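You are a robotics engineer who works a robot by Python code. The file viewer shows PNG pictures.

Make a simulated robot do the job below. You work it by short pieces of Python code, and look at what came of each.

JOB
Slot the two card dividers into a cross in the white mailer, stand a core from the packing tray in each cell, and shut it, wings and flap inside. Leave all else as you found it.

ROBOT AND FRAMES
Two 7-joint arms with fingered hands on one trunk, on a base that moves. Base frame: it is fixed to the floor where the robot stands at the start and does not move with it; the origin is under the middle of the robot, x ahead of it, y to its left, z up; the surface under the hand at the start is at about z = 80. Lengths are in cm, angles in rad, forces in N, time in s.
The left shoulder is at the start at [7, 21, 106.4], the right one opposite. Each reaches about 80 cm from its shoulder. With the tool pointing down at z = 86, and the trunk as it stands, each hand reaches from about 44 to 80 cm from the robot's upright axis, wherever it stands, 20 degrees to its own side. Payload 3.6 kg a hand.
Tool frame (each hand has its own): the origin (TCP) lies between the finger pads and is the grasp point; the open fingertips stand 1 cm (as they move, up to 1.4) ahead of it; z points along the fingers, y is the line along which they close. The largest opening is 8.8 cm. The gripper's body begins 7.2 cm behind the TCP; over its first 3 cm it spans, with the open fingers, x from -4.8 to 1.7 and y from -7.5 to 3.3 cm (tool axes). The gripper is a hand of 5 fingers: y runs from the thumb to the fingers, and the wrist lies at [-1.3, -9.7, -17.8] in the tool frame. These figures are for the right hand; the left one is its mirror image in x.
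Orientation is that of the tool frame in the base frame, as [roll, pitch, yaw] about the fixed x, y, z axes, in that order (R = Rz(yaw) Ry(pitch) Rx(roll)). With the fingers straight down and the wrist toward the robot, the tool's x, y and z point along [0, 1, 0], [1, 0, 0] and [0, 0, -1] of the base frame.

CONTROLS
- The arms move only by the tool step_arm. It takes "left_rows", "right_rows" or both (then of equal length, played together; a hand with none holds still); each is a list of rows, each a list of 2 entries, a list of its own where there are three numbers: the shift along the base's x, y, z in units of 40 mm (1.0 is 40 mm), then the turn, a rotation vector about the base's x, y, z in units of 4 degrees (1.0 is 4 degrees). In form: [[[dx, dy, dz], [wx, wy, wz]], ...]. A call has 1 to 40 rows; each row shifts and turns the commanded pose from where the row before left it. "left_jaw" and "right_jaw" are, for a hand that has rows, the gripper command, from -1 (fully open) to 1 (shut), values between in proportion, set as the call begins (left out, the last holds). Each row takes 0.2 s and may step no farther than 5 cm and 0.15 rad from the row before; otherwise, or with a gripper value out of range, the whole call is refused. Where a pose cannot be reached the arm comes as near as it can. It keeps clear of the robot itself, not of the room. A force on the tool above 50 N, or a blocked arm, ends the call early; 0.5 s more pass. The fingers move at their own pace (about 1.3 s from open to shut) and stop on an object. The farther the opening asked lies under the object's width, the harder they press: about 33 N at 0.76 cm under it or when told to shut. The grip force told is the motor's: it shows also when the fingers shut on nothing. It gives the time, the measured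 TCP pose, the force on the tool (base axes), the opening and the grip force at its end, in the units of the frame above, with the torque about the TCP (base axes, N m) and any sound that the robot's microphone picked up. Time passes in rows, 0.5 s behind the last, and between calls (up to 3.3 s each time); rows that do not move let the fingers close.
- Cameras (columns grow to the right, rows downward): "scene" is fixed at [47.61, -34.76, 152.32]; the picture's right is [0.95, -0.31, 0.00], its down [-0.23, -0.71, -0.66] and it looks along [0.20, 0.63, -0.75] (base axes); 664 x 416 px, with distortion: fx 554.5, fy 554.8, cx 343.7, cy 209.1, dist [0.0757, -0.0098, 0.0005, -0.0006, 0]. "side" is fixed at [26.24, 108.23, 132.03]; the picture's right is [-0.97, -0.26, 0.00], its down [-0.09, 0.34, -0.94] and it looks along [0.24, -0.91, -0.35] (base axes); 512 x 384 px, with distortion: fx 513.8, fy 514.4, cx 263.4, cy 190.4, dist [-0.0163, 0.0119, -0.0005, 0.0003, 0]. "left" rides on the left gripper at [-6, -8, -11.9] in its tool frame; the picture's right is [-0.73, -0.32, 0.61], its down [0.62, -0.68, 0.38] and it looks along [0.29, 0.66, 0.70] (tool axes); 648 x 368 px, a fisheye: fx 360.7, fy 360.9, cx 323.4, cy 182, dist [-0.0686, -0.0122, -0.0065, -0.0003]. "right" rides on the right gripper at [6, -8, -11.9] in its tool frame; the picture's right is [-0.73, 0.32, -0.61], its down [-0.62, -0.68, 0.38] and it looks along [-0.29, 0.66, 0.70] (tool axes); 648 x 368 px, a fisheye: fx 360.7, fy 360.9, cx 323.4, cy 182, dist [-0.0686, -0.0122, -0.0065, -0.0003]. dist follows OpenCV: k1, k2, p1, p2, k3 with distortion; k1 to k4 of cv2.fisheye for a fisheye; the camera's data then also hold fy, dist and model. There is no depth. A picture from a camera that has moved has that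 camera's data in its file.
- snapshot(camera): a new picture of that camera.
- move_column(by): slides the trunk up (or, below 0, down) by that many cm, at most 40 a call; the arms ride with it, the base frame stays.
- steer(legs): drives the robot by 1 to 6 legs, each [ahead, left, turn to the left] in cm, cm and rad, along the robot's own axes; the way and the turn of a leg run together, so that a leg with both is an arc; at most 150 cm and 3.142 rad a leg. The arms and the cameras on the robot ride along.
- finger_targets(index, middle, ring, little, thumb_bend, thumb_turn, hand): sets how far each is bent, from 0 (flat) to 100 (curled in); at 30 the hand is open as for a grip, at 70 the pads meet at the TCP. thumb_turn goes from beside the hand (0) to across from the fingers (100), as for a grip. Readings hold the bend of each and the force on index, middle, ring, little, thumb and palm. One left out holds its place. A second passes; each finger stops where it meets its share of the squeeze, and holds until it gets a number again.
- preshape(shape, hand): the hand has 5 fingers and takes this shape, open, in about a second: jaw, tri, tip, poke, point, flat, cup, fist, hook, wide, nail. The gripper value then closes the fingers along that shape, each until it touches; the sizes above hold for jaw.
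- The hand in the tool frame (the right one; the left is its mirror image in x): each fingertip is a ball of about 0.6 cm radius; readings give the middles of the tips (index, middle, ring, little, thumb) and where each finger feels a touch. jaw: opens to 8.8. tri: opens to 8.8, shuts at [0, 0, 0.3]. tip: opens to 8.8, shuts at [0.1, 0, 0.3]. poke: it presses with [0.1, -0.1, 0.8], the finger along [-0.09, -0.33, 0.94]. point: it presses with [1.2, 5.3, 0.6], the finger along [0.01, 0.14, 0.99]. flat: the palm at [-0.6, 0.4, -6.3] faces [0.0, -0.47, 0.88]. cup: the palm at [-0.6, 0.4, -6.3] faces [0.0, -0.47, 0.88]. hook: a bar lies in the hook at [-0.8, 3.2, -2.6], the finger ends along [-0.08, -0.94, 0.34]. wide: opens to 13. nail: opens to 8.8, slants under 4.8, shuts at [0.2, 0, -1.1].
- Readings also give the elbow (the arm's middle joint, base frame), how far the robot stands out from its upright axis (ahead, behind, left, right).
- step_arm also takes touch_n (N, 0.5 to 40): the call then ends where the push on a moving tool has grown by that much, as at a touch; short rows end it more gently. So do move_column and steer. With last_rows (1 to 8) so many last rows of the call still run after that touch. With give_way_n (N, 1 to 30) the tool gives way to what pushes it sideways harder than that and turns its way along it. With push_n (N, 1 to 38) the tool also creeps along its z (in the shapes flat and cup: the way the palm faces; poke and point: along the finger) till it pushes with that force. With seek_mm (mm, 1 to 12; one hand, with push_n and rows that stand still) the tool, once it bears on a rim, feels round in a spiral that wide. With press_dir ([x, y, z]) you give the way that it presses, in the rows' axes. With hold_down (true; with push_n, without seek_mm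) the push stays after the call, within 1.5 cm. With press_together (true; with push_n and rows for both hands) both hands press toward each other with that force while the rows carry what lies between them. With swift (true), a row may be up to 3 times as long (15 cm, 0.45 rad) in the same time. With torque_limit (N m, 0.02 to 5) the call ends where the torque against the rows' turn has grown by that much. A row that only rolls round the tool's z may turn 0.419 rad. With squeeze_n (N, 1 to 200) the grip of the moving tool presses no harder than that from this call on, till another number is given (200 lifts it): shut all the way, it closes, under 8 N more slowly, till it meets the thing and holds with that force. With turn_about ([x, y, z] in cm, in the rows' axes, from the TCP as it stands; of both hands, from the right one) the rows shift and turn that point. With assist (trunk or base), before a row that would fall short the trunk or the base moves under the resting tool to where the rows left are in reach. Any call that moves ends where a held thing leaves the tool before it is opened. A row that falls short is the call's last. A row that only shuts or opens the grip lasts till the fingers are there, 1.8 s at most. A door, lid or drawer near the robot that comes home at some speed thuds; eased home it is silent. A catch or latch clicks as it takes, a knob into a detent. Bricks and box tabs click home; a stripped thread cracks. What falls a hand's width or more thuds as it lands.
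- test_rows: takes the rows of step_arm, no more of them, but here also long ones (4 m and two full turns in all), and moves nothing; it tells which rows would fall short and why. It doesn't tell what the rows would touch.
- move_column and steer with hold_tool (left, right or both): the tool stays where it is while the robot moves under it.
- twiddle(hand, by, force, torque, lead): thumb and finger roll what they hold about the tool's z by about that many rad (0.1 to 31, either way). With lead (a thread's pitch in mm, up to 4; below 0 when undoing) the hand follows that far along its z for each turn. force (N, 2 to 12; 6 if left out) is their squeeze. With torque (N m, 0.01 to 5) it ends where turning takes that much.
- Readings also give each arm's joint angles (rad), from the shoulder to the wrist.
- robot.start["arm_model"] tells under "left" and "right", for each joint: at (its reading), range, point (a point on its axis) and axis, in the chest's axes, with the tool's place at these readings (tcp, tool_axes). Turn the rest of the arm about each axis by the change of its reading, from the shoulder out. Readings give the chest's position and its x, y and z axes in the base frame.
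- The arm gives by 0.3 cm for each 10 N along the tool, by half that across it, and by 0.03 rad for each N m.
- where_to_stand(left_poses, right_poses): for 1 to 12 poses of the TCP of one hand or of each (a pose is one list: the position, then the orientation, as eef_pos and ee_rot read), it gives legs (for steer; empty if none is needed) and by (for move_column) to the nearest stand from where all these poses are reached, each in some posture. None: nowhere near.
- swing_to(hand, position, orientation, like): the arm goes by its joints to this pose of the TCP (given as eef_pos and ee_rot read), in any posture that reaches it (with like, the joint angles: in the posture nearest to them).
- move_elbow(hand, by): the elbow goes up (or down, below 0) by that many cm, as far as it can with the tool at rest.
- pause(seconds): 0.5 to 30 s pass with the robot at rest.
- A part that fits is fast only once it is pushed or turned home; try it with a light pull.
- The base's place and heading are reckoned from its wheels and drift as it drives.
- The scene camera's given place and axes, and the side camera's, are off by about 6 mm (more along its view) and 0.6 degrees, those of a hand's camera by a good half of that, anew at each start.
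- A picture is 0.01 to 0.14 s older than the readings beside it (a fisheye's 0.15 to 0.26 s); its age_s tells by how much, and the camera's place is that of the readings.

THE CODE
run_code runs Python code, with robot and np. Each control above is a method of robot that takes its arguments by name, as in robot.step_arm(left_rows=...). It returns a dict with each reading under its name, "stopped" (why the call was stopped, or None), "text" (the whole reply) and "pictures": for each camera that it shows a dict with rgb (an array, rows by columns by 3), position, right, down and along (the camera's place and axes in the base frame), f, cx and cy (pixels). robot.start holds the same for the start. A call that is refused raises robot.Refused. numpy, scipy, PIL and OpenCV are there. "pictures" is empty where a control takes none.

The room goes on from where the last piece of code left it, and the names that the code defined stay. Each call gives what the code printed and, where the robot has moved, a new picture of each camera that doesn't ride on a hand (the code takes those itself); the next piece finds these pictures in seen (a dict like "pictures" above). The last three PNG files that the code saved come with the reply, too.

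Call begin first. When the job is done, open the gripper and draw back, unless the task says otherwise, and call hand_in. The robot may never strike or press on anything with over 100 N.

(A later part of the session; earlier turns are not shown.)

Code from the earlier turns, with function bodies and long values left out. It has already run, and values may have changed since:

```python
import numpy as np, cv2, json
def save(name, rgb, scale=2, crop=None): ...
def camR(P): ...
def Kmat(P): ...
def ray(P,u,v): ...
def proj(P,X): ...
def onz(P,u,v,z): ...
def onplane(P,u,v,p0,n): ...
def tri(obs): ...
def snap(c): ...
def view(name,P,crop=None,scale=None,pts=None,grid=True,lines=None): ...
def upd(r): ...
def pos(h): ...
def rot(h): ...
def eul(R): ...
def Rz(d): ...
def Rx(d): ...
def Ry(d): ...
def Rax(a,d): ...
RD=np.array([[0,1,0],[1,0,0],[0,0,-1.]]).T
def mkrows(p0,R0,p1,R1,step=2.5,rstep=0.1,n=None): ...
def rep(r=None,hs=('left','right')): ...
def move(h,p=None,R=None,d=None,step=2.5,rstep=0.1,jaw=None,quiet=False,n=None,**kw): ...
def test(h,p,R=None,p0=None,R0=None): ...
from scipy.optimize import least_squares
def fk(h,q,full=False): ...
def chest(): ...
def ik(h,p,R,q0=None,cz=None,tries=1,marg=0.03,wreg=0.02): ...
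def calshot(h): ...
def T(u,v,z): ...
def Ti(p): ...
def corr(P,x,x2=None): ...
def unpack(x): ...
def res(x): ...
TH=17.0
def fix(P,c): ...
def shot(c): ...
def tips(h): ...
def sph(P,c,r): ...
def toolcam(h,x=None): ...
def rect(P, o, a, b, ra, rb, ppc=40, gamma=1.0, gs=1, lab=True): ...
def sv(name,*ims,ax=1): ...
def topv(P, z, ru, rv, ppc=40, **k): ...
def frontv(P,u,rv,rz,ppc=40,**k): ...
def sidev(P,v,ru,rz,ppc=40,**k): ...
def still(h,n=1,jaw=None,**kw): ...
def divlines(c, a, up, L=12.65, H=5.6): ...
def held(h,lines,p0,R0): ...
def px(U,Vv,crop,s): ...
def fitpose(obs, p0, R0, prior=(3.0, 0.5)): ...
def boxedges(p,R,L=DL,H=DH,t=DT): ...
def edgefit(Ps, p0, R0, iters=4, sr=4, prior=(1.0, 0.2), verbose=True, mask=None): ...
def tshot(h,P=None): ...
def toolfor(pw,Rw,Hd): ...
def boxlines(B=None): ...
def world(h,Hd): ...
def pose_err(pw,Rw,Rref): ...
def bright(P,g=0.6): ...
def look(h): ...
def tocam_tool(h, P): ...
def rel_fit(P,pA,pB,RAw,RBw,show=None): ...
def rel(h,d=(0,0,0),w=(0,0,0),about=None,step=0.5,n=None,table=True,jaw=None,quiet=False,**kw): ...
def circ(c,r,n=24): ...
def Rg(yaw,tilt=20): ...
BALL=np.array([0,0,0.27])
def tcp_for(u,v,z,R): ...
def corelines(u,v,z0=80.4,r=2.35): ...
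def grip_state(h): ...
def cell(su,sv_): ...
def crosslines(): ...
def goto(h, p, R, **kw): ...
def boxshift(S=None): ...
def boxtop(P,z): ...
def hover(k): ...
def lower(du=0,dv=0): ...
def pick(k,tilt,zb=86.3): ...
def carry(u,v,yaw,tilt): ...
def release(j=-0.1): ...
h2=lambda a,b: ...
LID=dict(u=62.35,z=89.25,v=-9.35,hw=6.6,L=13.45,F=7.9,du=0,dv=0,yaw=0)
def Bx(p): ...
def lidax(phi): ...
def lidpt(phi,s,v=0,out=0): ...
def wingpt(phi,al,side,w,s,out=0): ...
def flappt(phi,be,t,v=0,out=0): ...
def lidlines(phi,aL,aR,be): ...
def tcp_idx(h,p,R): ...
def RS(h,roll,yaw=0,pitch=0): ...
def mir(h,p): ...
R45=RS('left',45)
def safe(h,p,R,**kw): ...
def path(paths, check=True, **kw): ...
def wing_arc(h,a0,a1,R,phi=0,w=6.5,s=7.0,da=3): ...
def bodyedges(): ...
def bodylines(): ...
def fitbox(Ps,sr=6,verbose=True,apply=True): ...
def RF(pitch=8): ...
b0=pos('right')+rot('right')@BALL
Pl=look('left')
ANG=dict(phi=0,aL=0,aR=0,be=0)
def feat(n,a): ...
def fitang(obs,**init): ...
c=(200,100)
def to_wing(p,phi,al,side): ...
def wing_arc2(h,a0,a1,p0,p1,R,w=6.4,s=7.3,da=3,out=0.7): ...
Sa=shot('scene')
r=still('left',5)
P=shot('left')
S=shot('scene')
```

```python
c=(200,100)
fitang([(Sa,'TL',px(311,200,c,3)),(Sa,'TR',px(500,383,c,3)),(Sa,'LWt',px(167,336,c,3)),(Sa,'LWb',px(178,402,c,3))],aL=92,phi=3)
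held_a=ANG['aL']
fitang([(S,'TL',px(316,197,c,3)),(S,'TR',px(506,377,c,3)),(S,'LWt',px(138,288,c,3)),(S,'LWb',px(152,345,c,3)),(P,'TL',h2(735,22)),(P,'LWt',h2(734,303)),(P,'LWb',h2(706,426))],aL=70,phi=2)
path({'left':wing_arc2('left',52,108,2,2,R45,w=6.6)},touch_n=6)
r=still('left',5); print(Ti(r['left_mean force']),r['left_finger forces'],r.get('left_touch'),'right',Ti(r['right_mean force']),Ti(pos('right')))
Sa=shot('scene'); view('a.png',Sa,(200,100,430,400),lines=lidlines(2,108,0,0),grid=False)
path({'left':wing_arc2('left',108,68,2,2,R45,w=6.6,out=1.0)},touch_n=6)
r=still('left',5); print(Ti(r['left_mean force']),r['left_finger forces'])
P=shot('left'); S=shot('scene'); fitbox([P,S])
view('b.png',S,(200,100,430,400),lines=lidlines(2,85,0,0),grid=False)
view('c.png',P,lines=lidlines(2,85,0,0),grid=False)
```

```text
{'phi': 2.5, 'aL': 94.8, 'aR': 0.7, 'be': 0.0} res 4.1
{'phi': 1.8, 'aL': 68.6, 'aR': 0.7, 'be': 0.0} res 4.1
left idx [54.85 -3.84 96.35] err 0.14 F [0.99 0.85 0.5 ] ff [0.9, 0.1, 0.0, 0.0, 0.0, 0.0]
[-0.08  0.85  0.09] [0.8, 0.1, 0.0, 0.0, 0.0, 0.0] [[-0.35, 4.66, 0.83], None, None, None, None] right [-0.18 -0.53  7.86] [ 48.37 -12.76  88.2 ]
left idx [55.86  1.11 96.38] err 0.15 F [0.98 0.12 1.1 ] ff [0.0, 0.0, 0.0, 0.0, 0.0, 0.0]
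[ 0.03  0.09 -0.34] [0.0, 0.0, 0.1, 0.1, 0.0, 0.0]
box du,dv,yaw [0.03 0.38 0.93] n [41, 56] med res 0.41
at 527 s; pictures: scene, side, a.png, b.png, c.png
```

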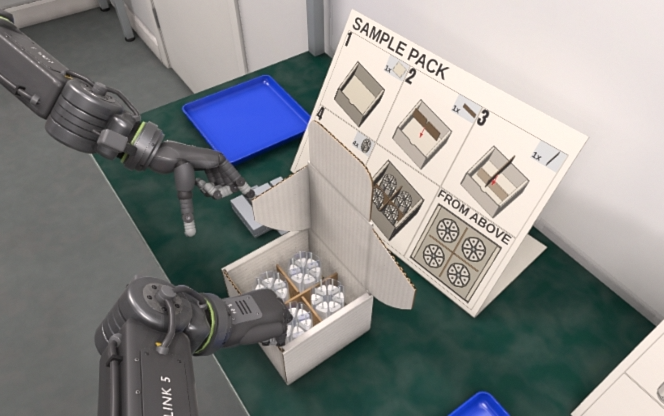

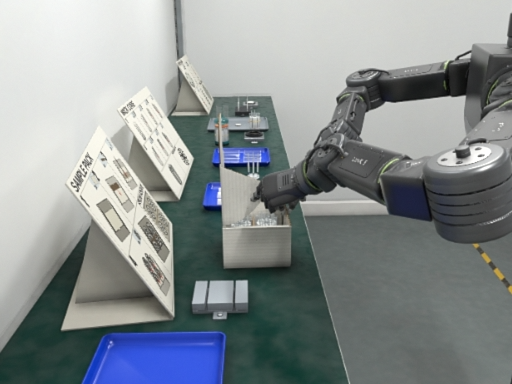

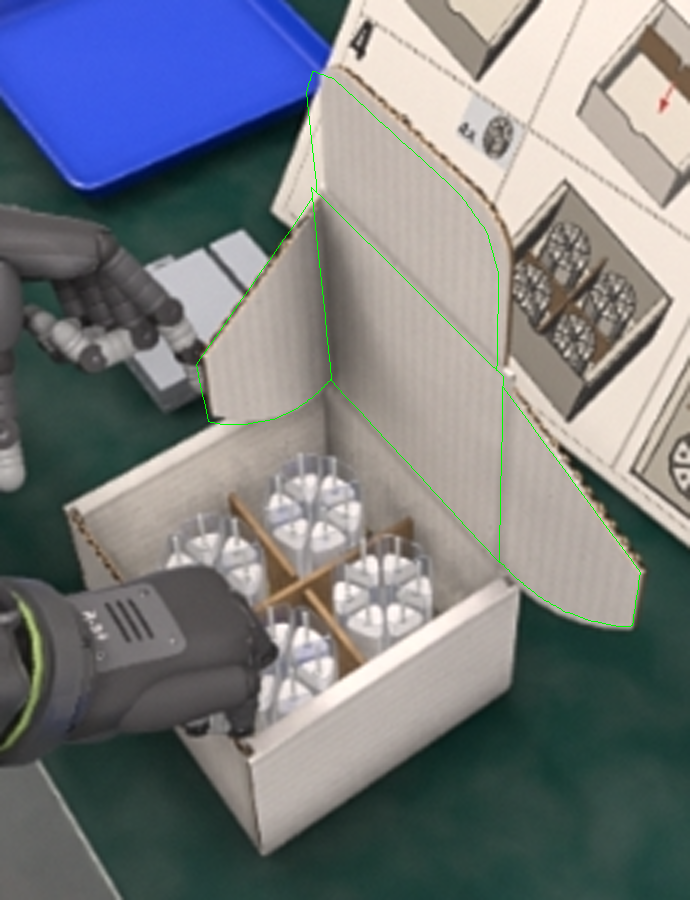

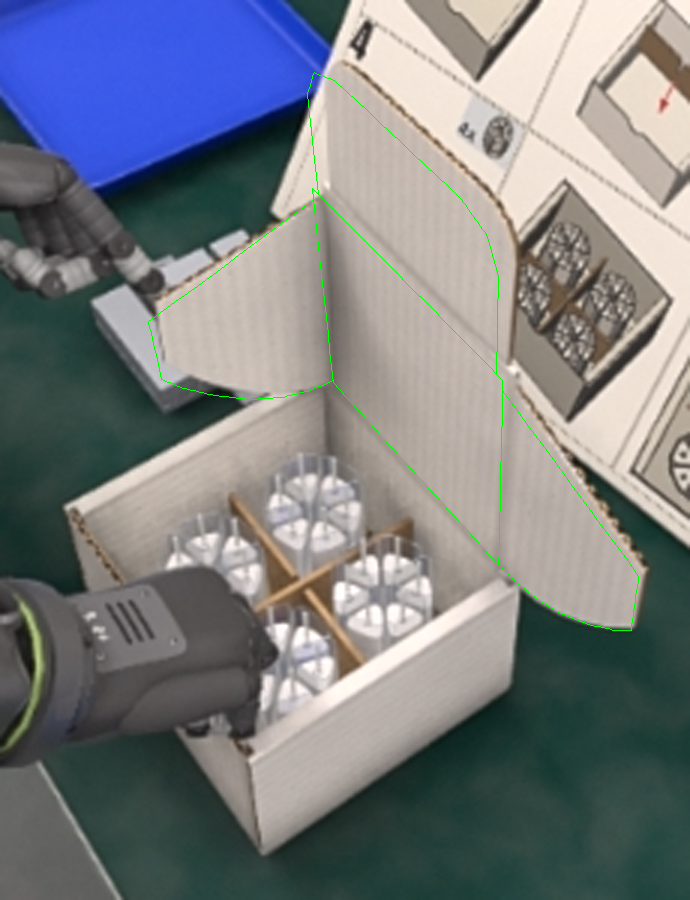

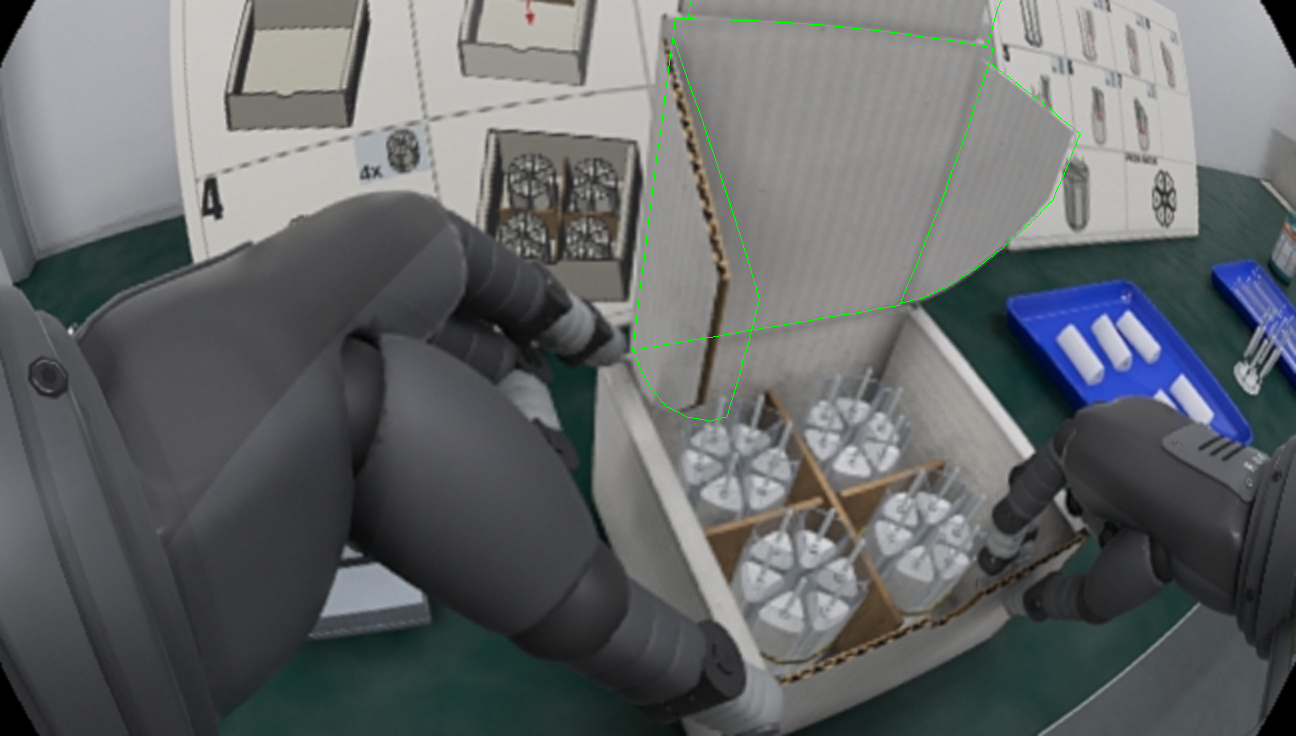

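```python
fitang([(S,'TL',px(326,188,c,3)),(S,'TR',px(514,368,c,3)),(S,'LWt',px(158,303,c,3)),(S,'LWb',px(168,362,c,3)),(P,'TL',h2(667,17)),(P,'LWt',h2(725,276)),(P,'LWb',h2(702,403))],aL=80,phi=0)
path({'left':wing_arc2('left',70,115,0,0,R45,w=6.6)},touch_n=6)
r=still('left',5); print(Ti(r['left_mean force']),r['left_finger forces'],r.get('left_touch'))
path({'left':wing_arc2('left',115,72,0,0,R45,w=6.6,out=1.0)},touch_n=6)
r=still('left',5)
P=shot('left'); S=shot('scene'); fitbox([P,S])
view('b.png',S,(200,100,430,400),lines=lidlines(0,85,0,0),grid=False)
view('c.png',P,lines=lidlines(0,85,0,0),grid=False)
```

```text
{'phi': -0.5, 'aL': 80.6, 'aR': 0.7, 'be': 0.0} res 2.7
left idx [56.02 -4.68 96.56] err 0.07 F [0.6  1.28 0.6 ] ff [1.1, 0.1, 0.1, 0.1, 0.0, 0.0]
[-0.11  0.93  0.26] [0.8, 0.1, 0.0, 0.0, 0.0, 0.0] [[-0.32, 4.71, 0.77], None, None, None, None]
left idx [56.29  0.93 96.42] err 0.28 F [ 0.6  -0.08  0.2 ] ff [0.0, 0.0, 0.0, 0.0, 0.1, 0.1]
box du,dv,yaw [0.09 0.32 0.86] n [40, 56] med res 0.31
at 540 s; pictures: scene, side, b.png, c.png
```

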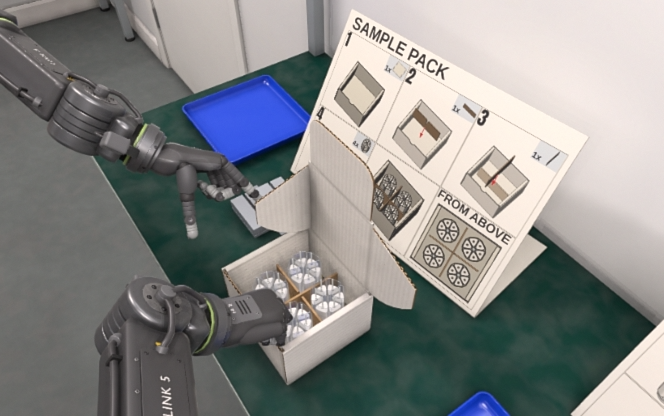

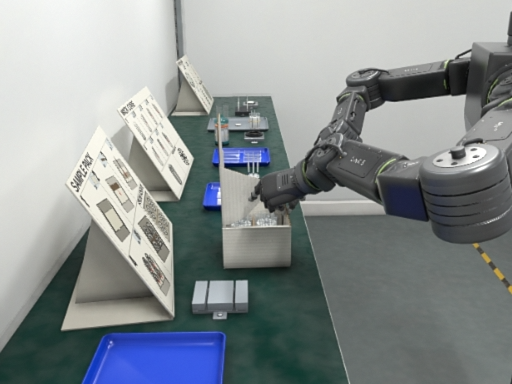

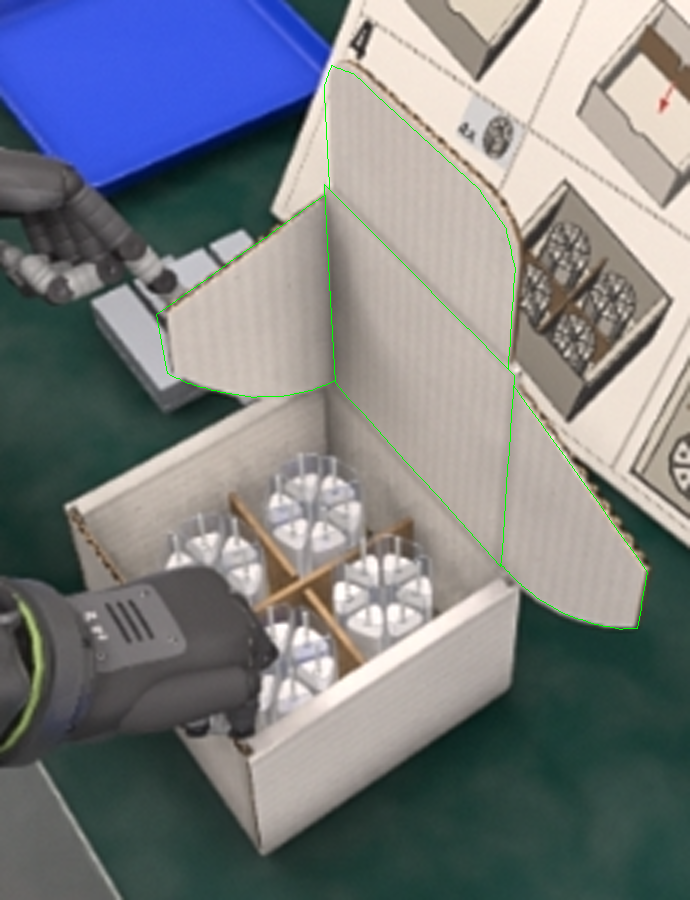

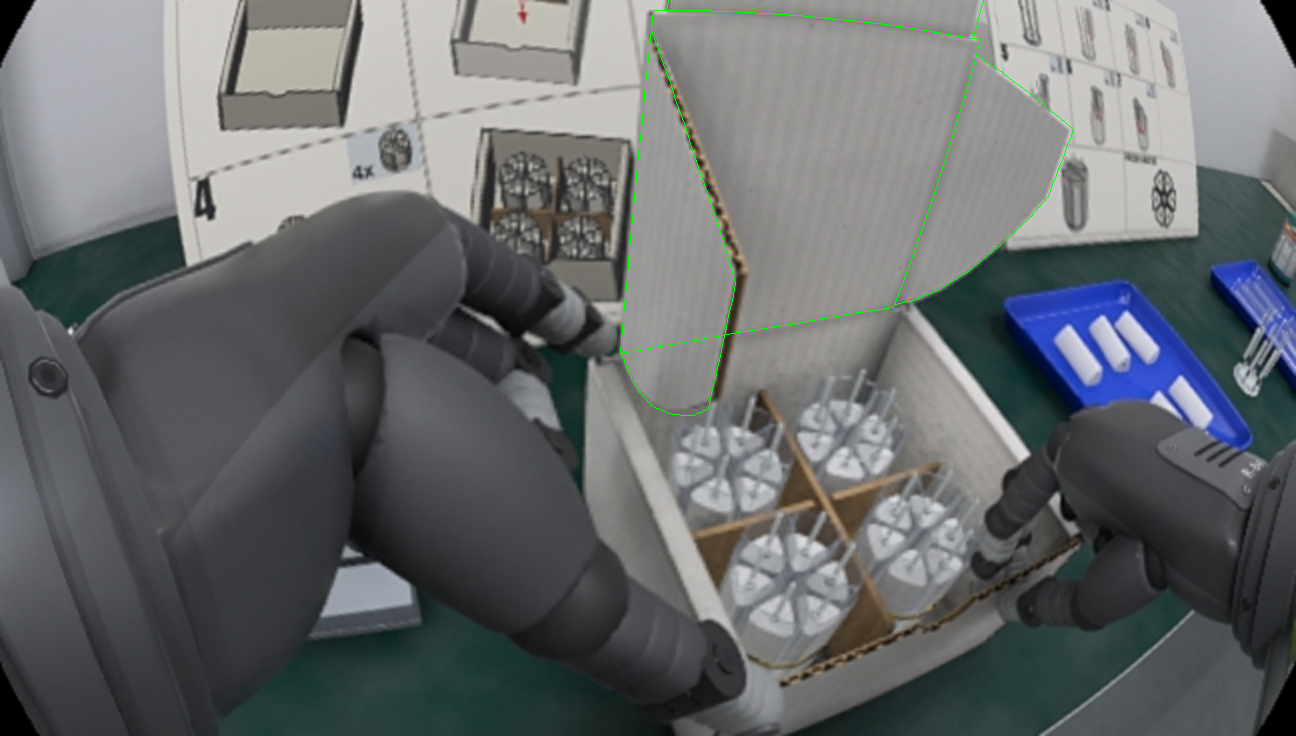

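```python
rel('left',(-3,5,3),step=1.5,quiet=True)
def unhold(h):
    for i in range(6):
        r=still(h,3); fz=r[h+'_mean force'][2]; print('fz',fz,end='; ')
        if fz<1.2: break
        rel(h,(0,0,min(0.2,max(0.05,fz*0.025))),n=1,quiet=True)
    still(h,2,1,squeeze_n=4); still(h,3,0.55)
    rel(h,(0,0,3),step=0.6,quiet=True); rel(h,(-2,0,4),step=1.2,quiet=True)
unhold('right')
move('right',T(47,-26,100),RS('right',25),quiet=True)
upd(robot.preshape(shape='tip',hand='right')); still('right',1,-1)
upd(robot.preshape(shape='tri',hand='left')); still('left',1,0.5)
S=shot('scene'); P=look('left'); fitbox([P,S])
g=Bx((48.42,-5.6,88.3)); R=RF(10); print(ik('left',T(*g)-R@BALL,R)[:3])
print(test('left',T(g[0],g[1]+2,97),R))
```

```text
fz 8.06; fz 4.05; fz 2.58; fz 0.35; box du,dv,yaw [0.04 0.39 0.72] n [56, 54] med res 0.24
(np.float64(0.004992022898185959), array([ 1.94,  0.25, -2.41,  2.13,  0.79, -1.31,  2.46]), array([ 35.97,  26.61, 125.6 ]))
every row is in reach
left fingertips at the last pose, as now bent (base frame): [[49.0, 10.9, 97.0], [48.6, 12.2, 97.0], [45.2, 12.6, 101.5], [44.7, 13.5, 102.0], [45.5, 10.5, 96.4]]
at 563 s; pictures: scene, side
```

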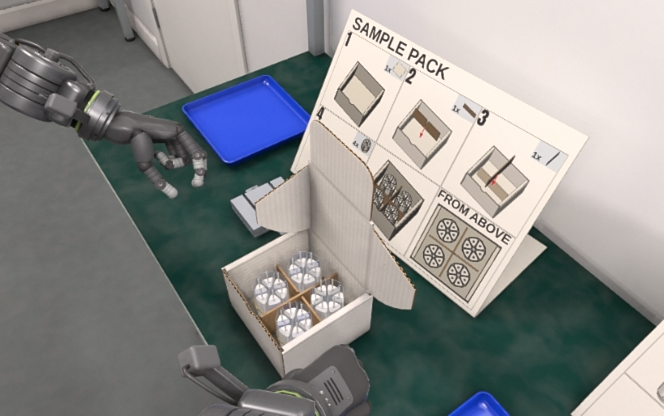

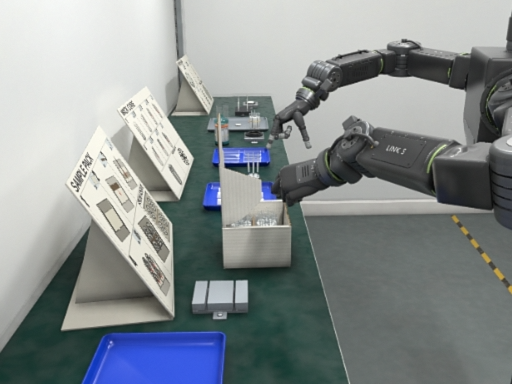

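```python
R=Rz(TH+LID['yaw'])@Ry(-10)@Rx(-12)@RD; print(ik('left',T(*g)-R@BALL,R)[:3])
safe('left',T(g[0]-1,g[1]+2,97),R)
safe('left',T(g[0],g[1],91.5)-R@BALL,R,step=1.5)
P=look('left'); view('a.png',P,(200,60,560,368),lines=[(T(*Bx((48.42,-16,89.25))),T(*Bx((48.42,-2.5,89.25))))],grid=False)
safe('left',T(g[0],g[1],88.2)-R@BALL,R,step=0.6,touch_n=3)
still('left',1,0.8,squeeze_n=25)
still('left',4,1,squeeze_n=25); grip_state('left')
r=still('left',6,push_n=8,press_dir=[0,0,-1],hold_down=True); grip_state('left'); print(Ti(pos('left')))
RR45=RS('right',45)
safe('right',tcp_idx('right',wingpt(0,0,-1,12,8.5,1.5),RR45),RR45,step=2)
P=look('right'); S=shot('scene'); fitbox([P,S])
view('b.png',P,lines=lidlines(0,86,0,0),grid=False); rep()
```

```text
(np.float64(0.006508228329831924), array([ 1.71,  0.56, -2.19,  2.21,  0.47, -1.37,  2.35]), array([ 34.29,  35.27, 118.55]))
move left: err 0.42 cm 0.1 deg
t 574.8 stopped: None
  left p [47.6, 9.35, 88.77] rot [2.964, 0.208, 1.842] F [0.4, 1.0, 0.8] open 2.34 gf 0.2 ff [0.1, 0.0, 0.0, 0.0, 0.0, 0.0]
     q [1.765, 0.543, -2.241, 2.238, 0.492, -1.361, 2.402] elbow [34.46, 34.77, 119.76]
open 0.03 gf 25.1 ff [12.5, 11.5, 0.0, 0.1, 24.3, 0.0] tips [[-0.62, 0.48, 0.36], [-0.02, -0.33, 0.22]] touch [[-0.66, 0.2, 0.27], [0.72, 0.23, 0.18], None, None, [-0.01, -0.07, 0.1]] meanF [0.13, 0.05, 0.07]
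open 0.03 gf 24.8 ff [13.0, 12.9, 0.0, 0.0, 26.0, 0.0] tips [[-0.62, 0.48, 0.36], [-0.02, -0.33, 0.22]] touch [[-0.68, 0.2, 0.32], [0.65, 0.14, 0.15], None, None, [-0.05, -0.07, 0.2]] meanF [-0.63, 0.84, 6.37]
[48.1  -5.   88.55]
box du,dv,yaw [0.01 0.37 0.51] n [29, 56] med res 0.24
t 584.6 stopped: None
  left p [47.47, 9.3, 88.52] rot [2.962, 0.209, 1.841] F [-0.3, -0.5, 7.6] open 0.03 gf 25.6 ff [12.8, 12.5, 0.1, 0.0, 25.5, 0.1]
     q [1.745, 0.541, -2.246, 2.229, 0.468, -1.36, 2.407] elbow [34.49, 35.02, 119.63]
  right p [64.83, -9.02, 98.01] rot [-3.139, -0.792, 1.861] F [-0.5, -0.4, 0.7] open 8.09 gf 0.0 ff [0.0, 0.0, 0.0, 0.0, 0.0, 0.1]
     q [1.363, 0.644, -1.429, 1.19, 2.068, -0.726, 0.206] elbow [32.72, -37.0, 111.51]
at 586 s; pictures: scene, side, a.png, b.png
```

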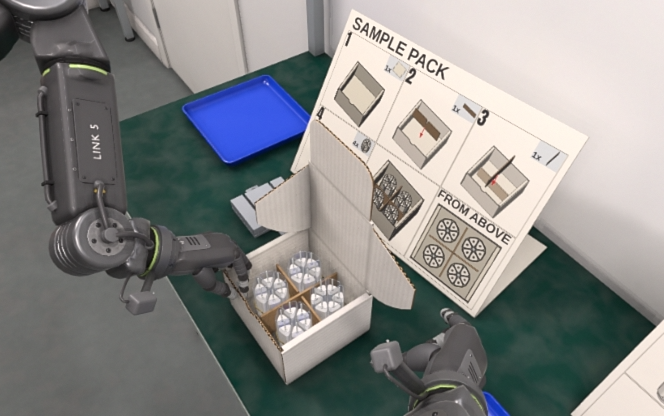

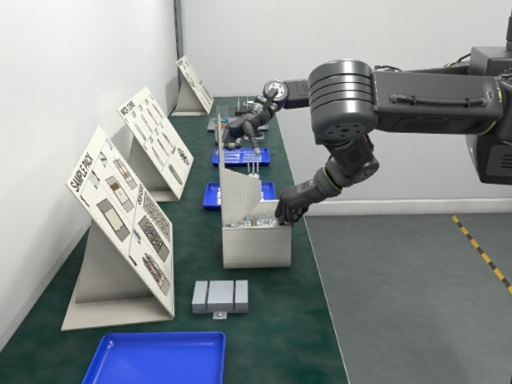

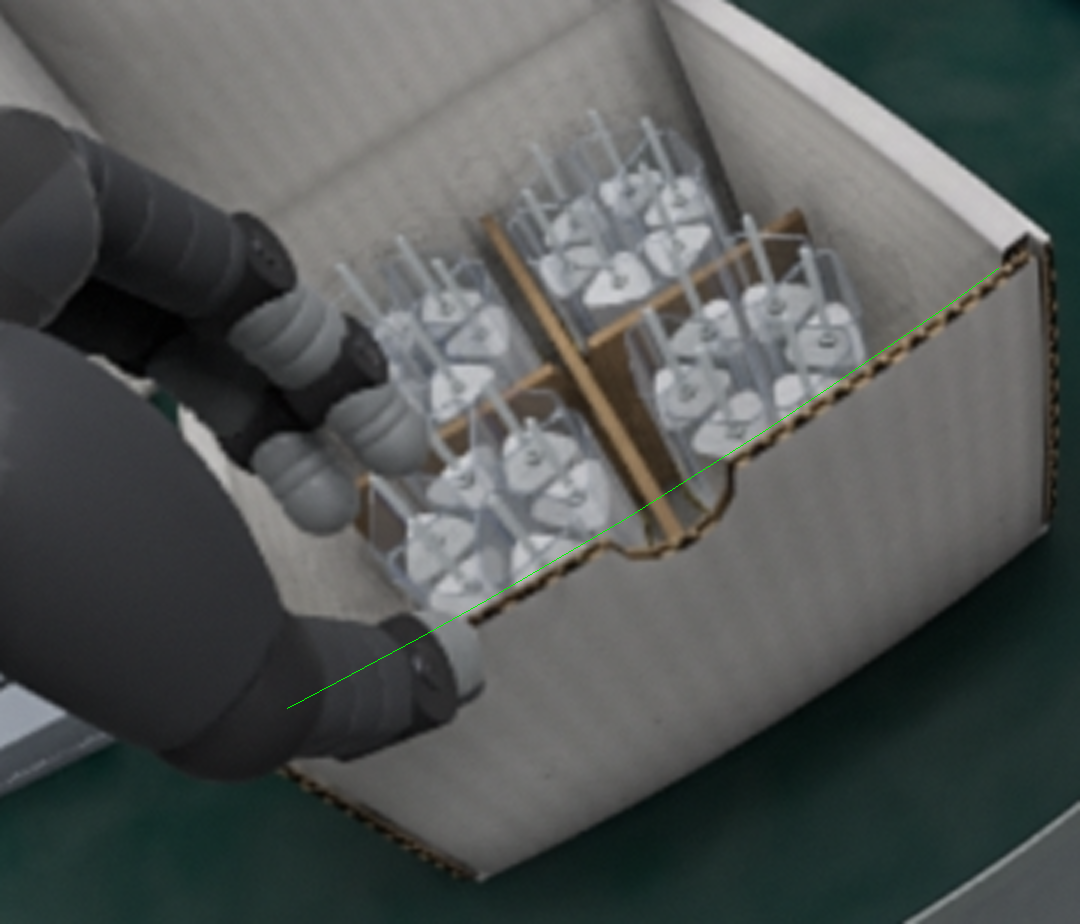

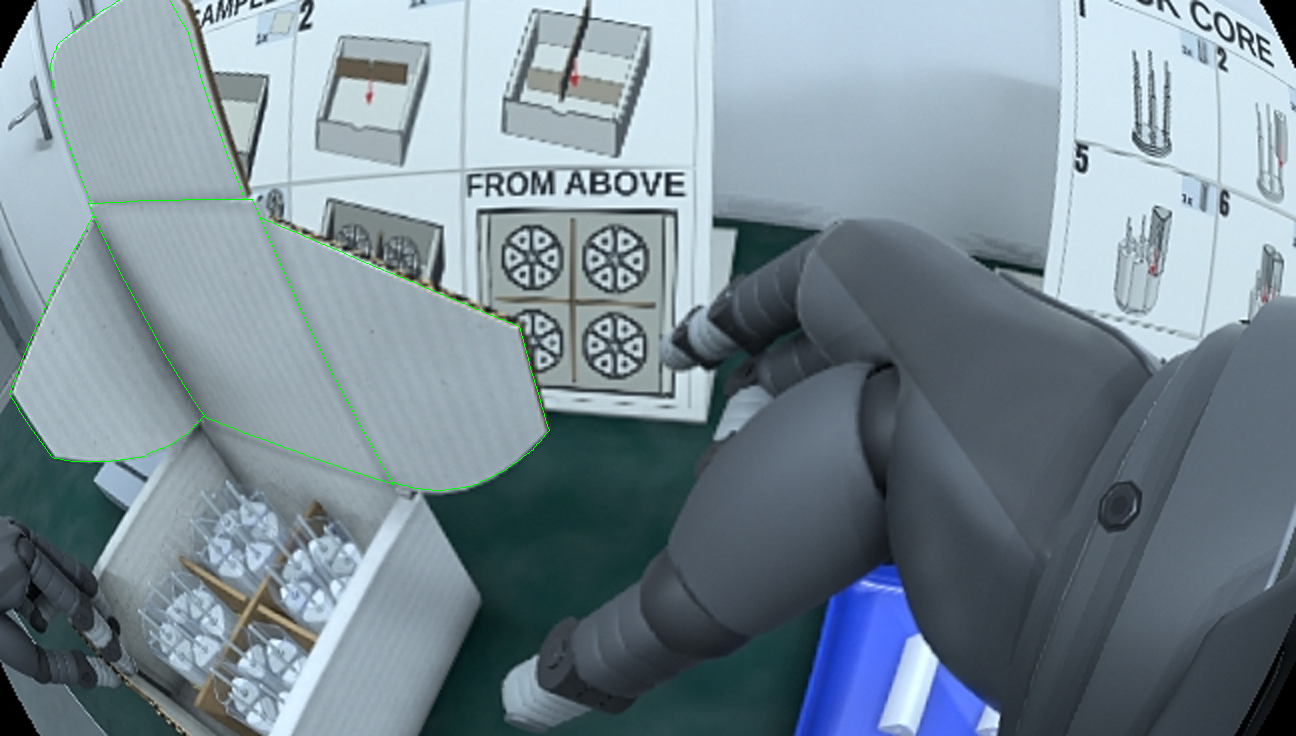

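```python
safe('right',tcp_idx('right',wingpt(0,0,-1,6.8,7.0,1.3),RR45),RR45,step=1,touch_n=3)
path({'right':wing_arc('right',0,45,RR45,w=6.8)},touch_n=6)
r=still('right',3); print(Ti(r['right_mean force']),r['right_finger forces'],r.get('right_touch'))
P=shot('right'); view('a.png',P,lines=lidlines(7,86,45,0),grid=False)
path({'right':wing_arc2('right',46,110,6.5,1,RR45,w=6.5)},touch_n=6)
r=still('right',5); print(Ti(r['right_mean force']),r['right_finger forces'],r.get('right_touch'))
path({'right':wing_arc2('right',110,66,1,1,RR45,w=6.6,out=1.0)},touch_n=6)
r=still('right',5)
P=shot('right'); Pl=shot('left'); S=shot('scene'); fitbox([P,S,Pl])
view('b.png',Pl,lines=lidlines(0,86,82,0),grid=False)
view('c.png',P,lines=lidlines(0,86,82,0),grid=False)
```

```text
right idx [ 57.55 -20.64  96.05] err 0.29 F [ 1.05 -1.68 -0.4 ] ff [1.7, 0.1, 0.1, 0.1, 0.1, 0.1]
[ 1.32 -0.74 -0.5 ] [1.5, 0.0, 0.0, 0.0, 0.0, 0.1] [[0.23, 3.89, 0.61], None, None, None, None]
right idx [ 55.18 -13.91  96.43] err 0.18 F [-0.13 -1.11  0.2 ] ff [1.2, 0.0, 0.1, 0.0, 0.0, 0.0]
[-0.42 -1.24  0.05] [1.0, 0.0, 0.0, 0.1, 0.0, 0.1] [[0.36, 4.49, 0.96], None, None, None, None]
right idx [ 56.32 -19.04  96.32] err 0.25 F [0.59 0.55 0.6 ] ff [0.0, 0.1, 0.0, 0.0, 0.1, 0.0]
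box du,dv,yaw [-0.13  0.31 -0.52] n [30, 30, 13] med res 0.32
at 615 s; pictures: scene, side, a.png, b.png, c.png
```

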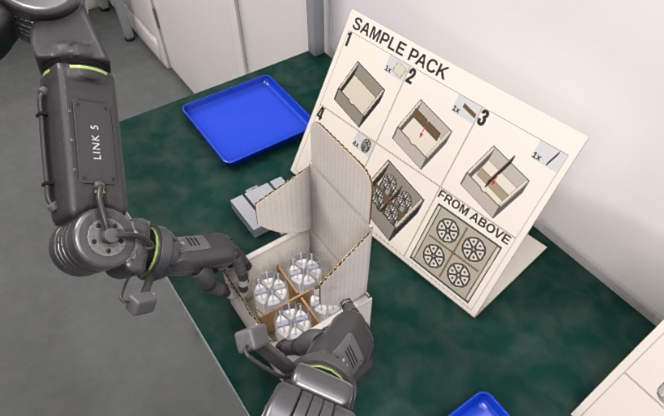

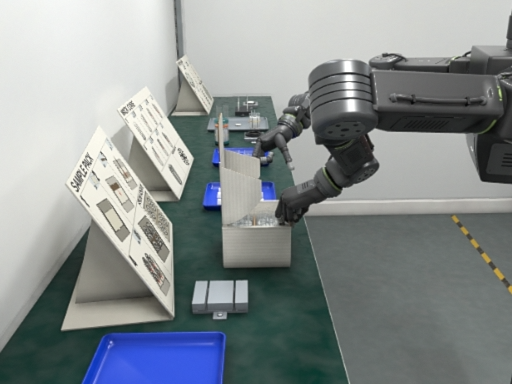

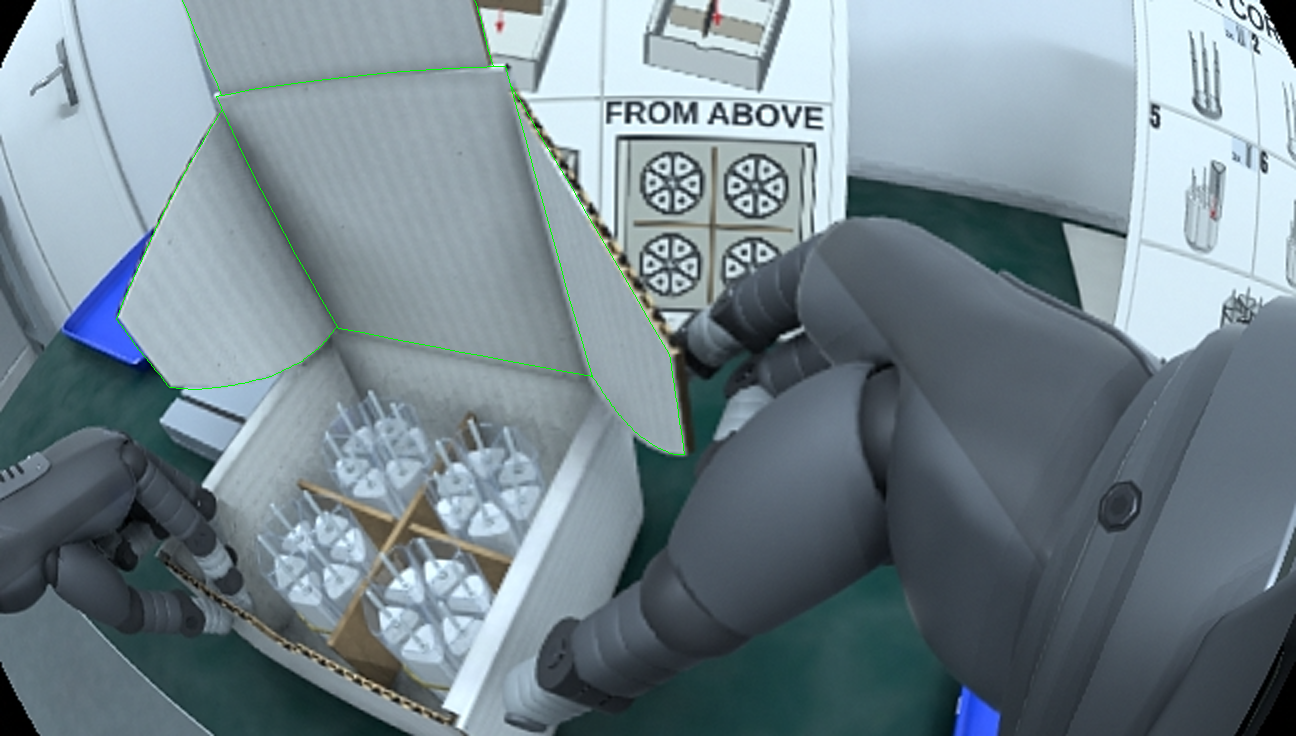

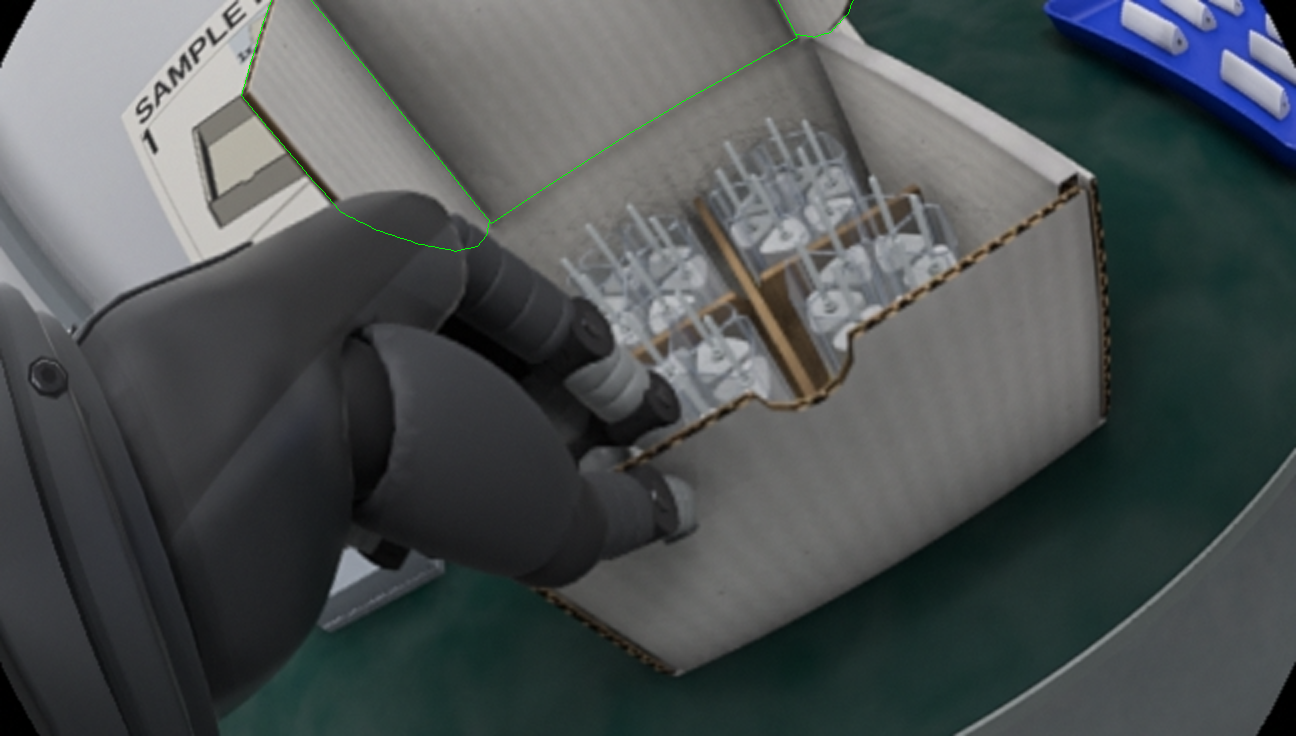

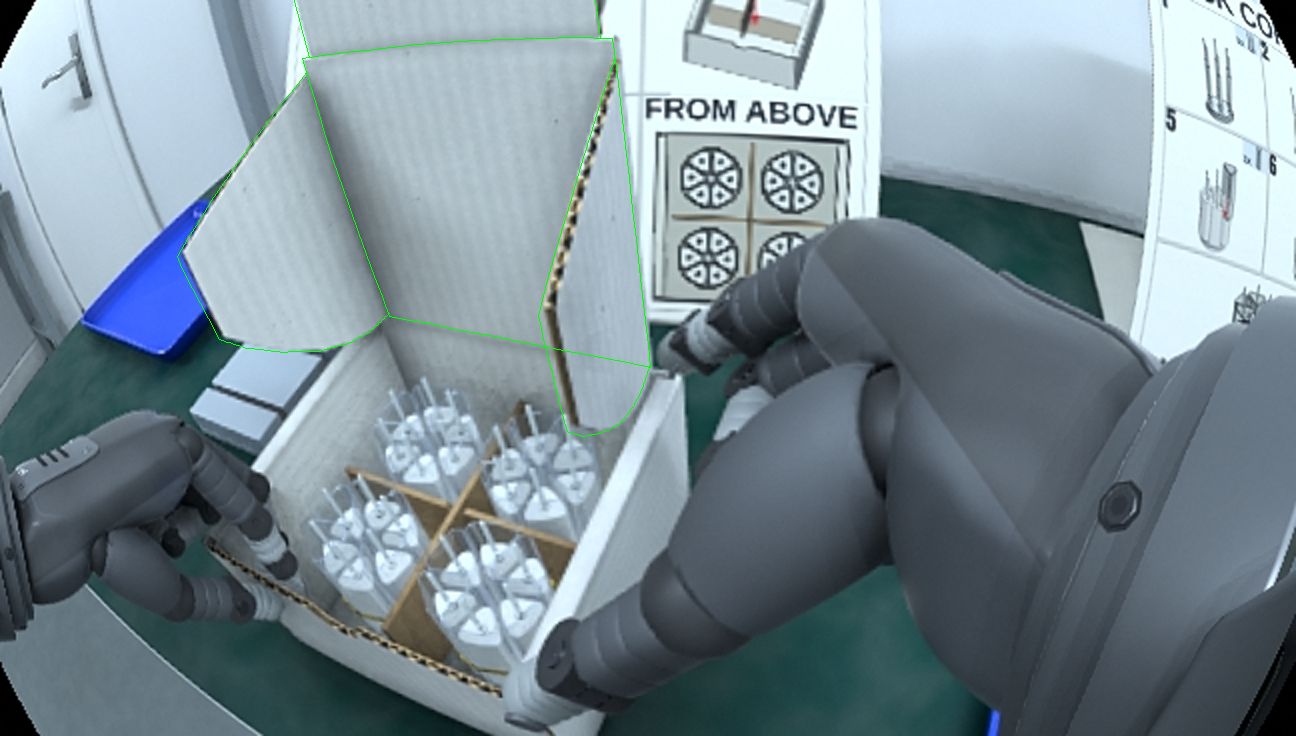

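```python
path({'right':wing_arc2('right',68,117,0,0,RR45,w=6.6)},touch_n=6)
r=still('right',5); print(Ti(r['right_mean force']),r['right_finger forces'],r.get('right_touch'))
path({'right':wing_arc2('right',117,72,0,0,RR45,w=6.6,out=1.0)},touch_n=6)
r=still('right',5)
P=shot('right'); Pl=shot('left'); S=shot('scene'); fitbox([P,S,Pl])
view('c.png',P,(60,0,400,368),lines=lidlines(0,86,86,0),grid=False)
```

```text
right idx [ 56.18 -13.25  96.7 ] err 0.18 F [ 0.27 -0.5   0.6 ] ff [1.1, 0.0, 0.1, 0.0, 0.0, 0.0]
[-0.09 -0.79  0.27] [0.9, 0.0, 0.1, 0.0, 0.1, 0.0] [[0.42, 5.35, 0.61], None, None, None, None]
right idx [ 56.18 -18.7   96.39] err 0.19 F [0.47 0.17 0.3 ] ff [0.1, 0.1, 0.1, 0.0, 0.0, 0.0]
box du,dv,yaw [-0.12  0.31 -0.61] n [30, 29, 14] med res 0.35
at 629 s; pictures: scene, side, c.png
```

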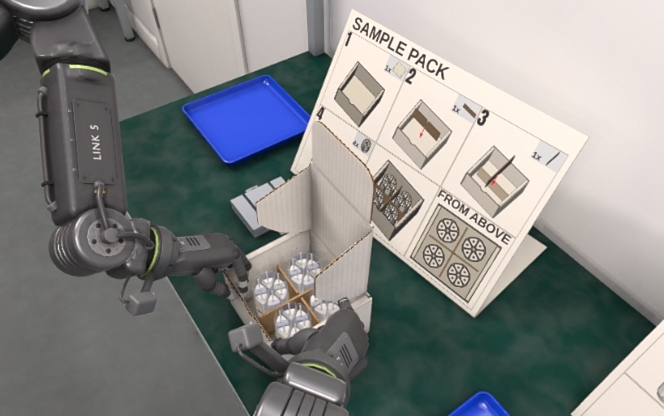

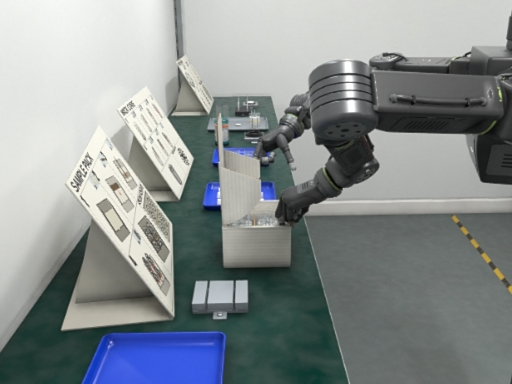

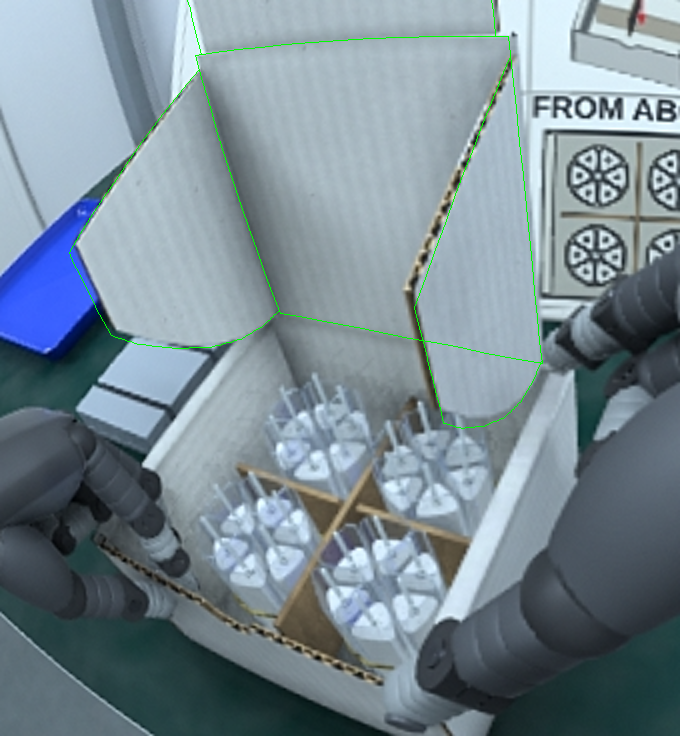

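```python
print(LID, ANG)
rep()
S=shot('scene'); D=shot('side')
view('a.png',S); view('b.png',D)
```

```text
{'u': 62.35, 'z': 89.25, 'v': -9.35, 'hw': 6.6, 'L': 13.45, 'F': 7.9, 'du': np.float64(-0.11958190330178362), 'dv': np.float64(0.3050686373613658), 'yaw': np.float64(-0.6129609379356337)} {'phi': np.float64(-0.5), 'aL': np.float64(80.6), 'aR': np.float64(0.7), 'be': np.float64(0.0)}
t 628.6 stopped: None
  left p [47.51, 9.25, 88.44] rot [2.963, 0.209, 1.841] F [-1.7, -0.3, 7.4] open 0.03 gf 24.9 ff [11.7, 10.6, 0.0, 0.1, 22.6, 0.0]
     q [1.74, 0.538, -2.248, 2.224, 0.466, -1.361, 2.409] elbow [34.31, 34.64, 119.5]
  right p [54.55, -3.07, 96.53] rot [-3.137, -0.784, 1.867] F [0.0, 0.0, 0.0] open 8.19 gf 0.0 ff [0.0, 0.0, 0.1, 0.0, 0.0, 0.1]
     q [1.52, 0.782, -1.763, 1.744, 1.667, -0.391, 0.824] elbow [30.89, -40.52, 115.09]
at 629 s; pictures: a.png, b.png
```

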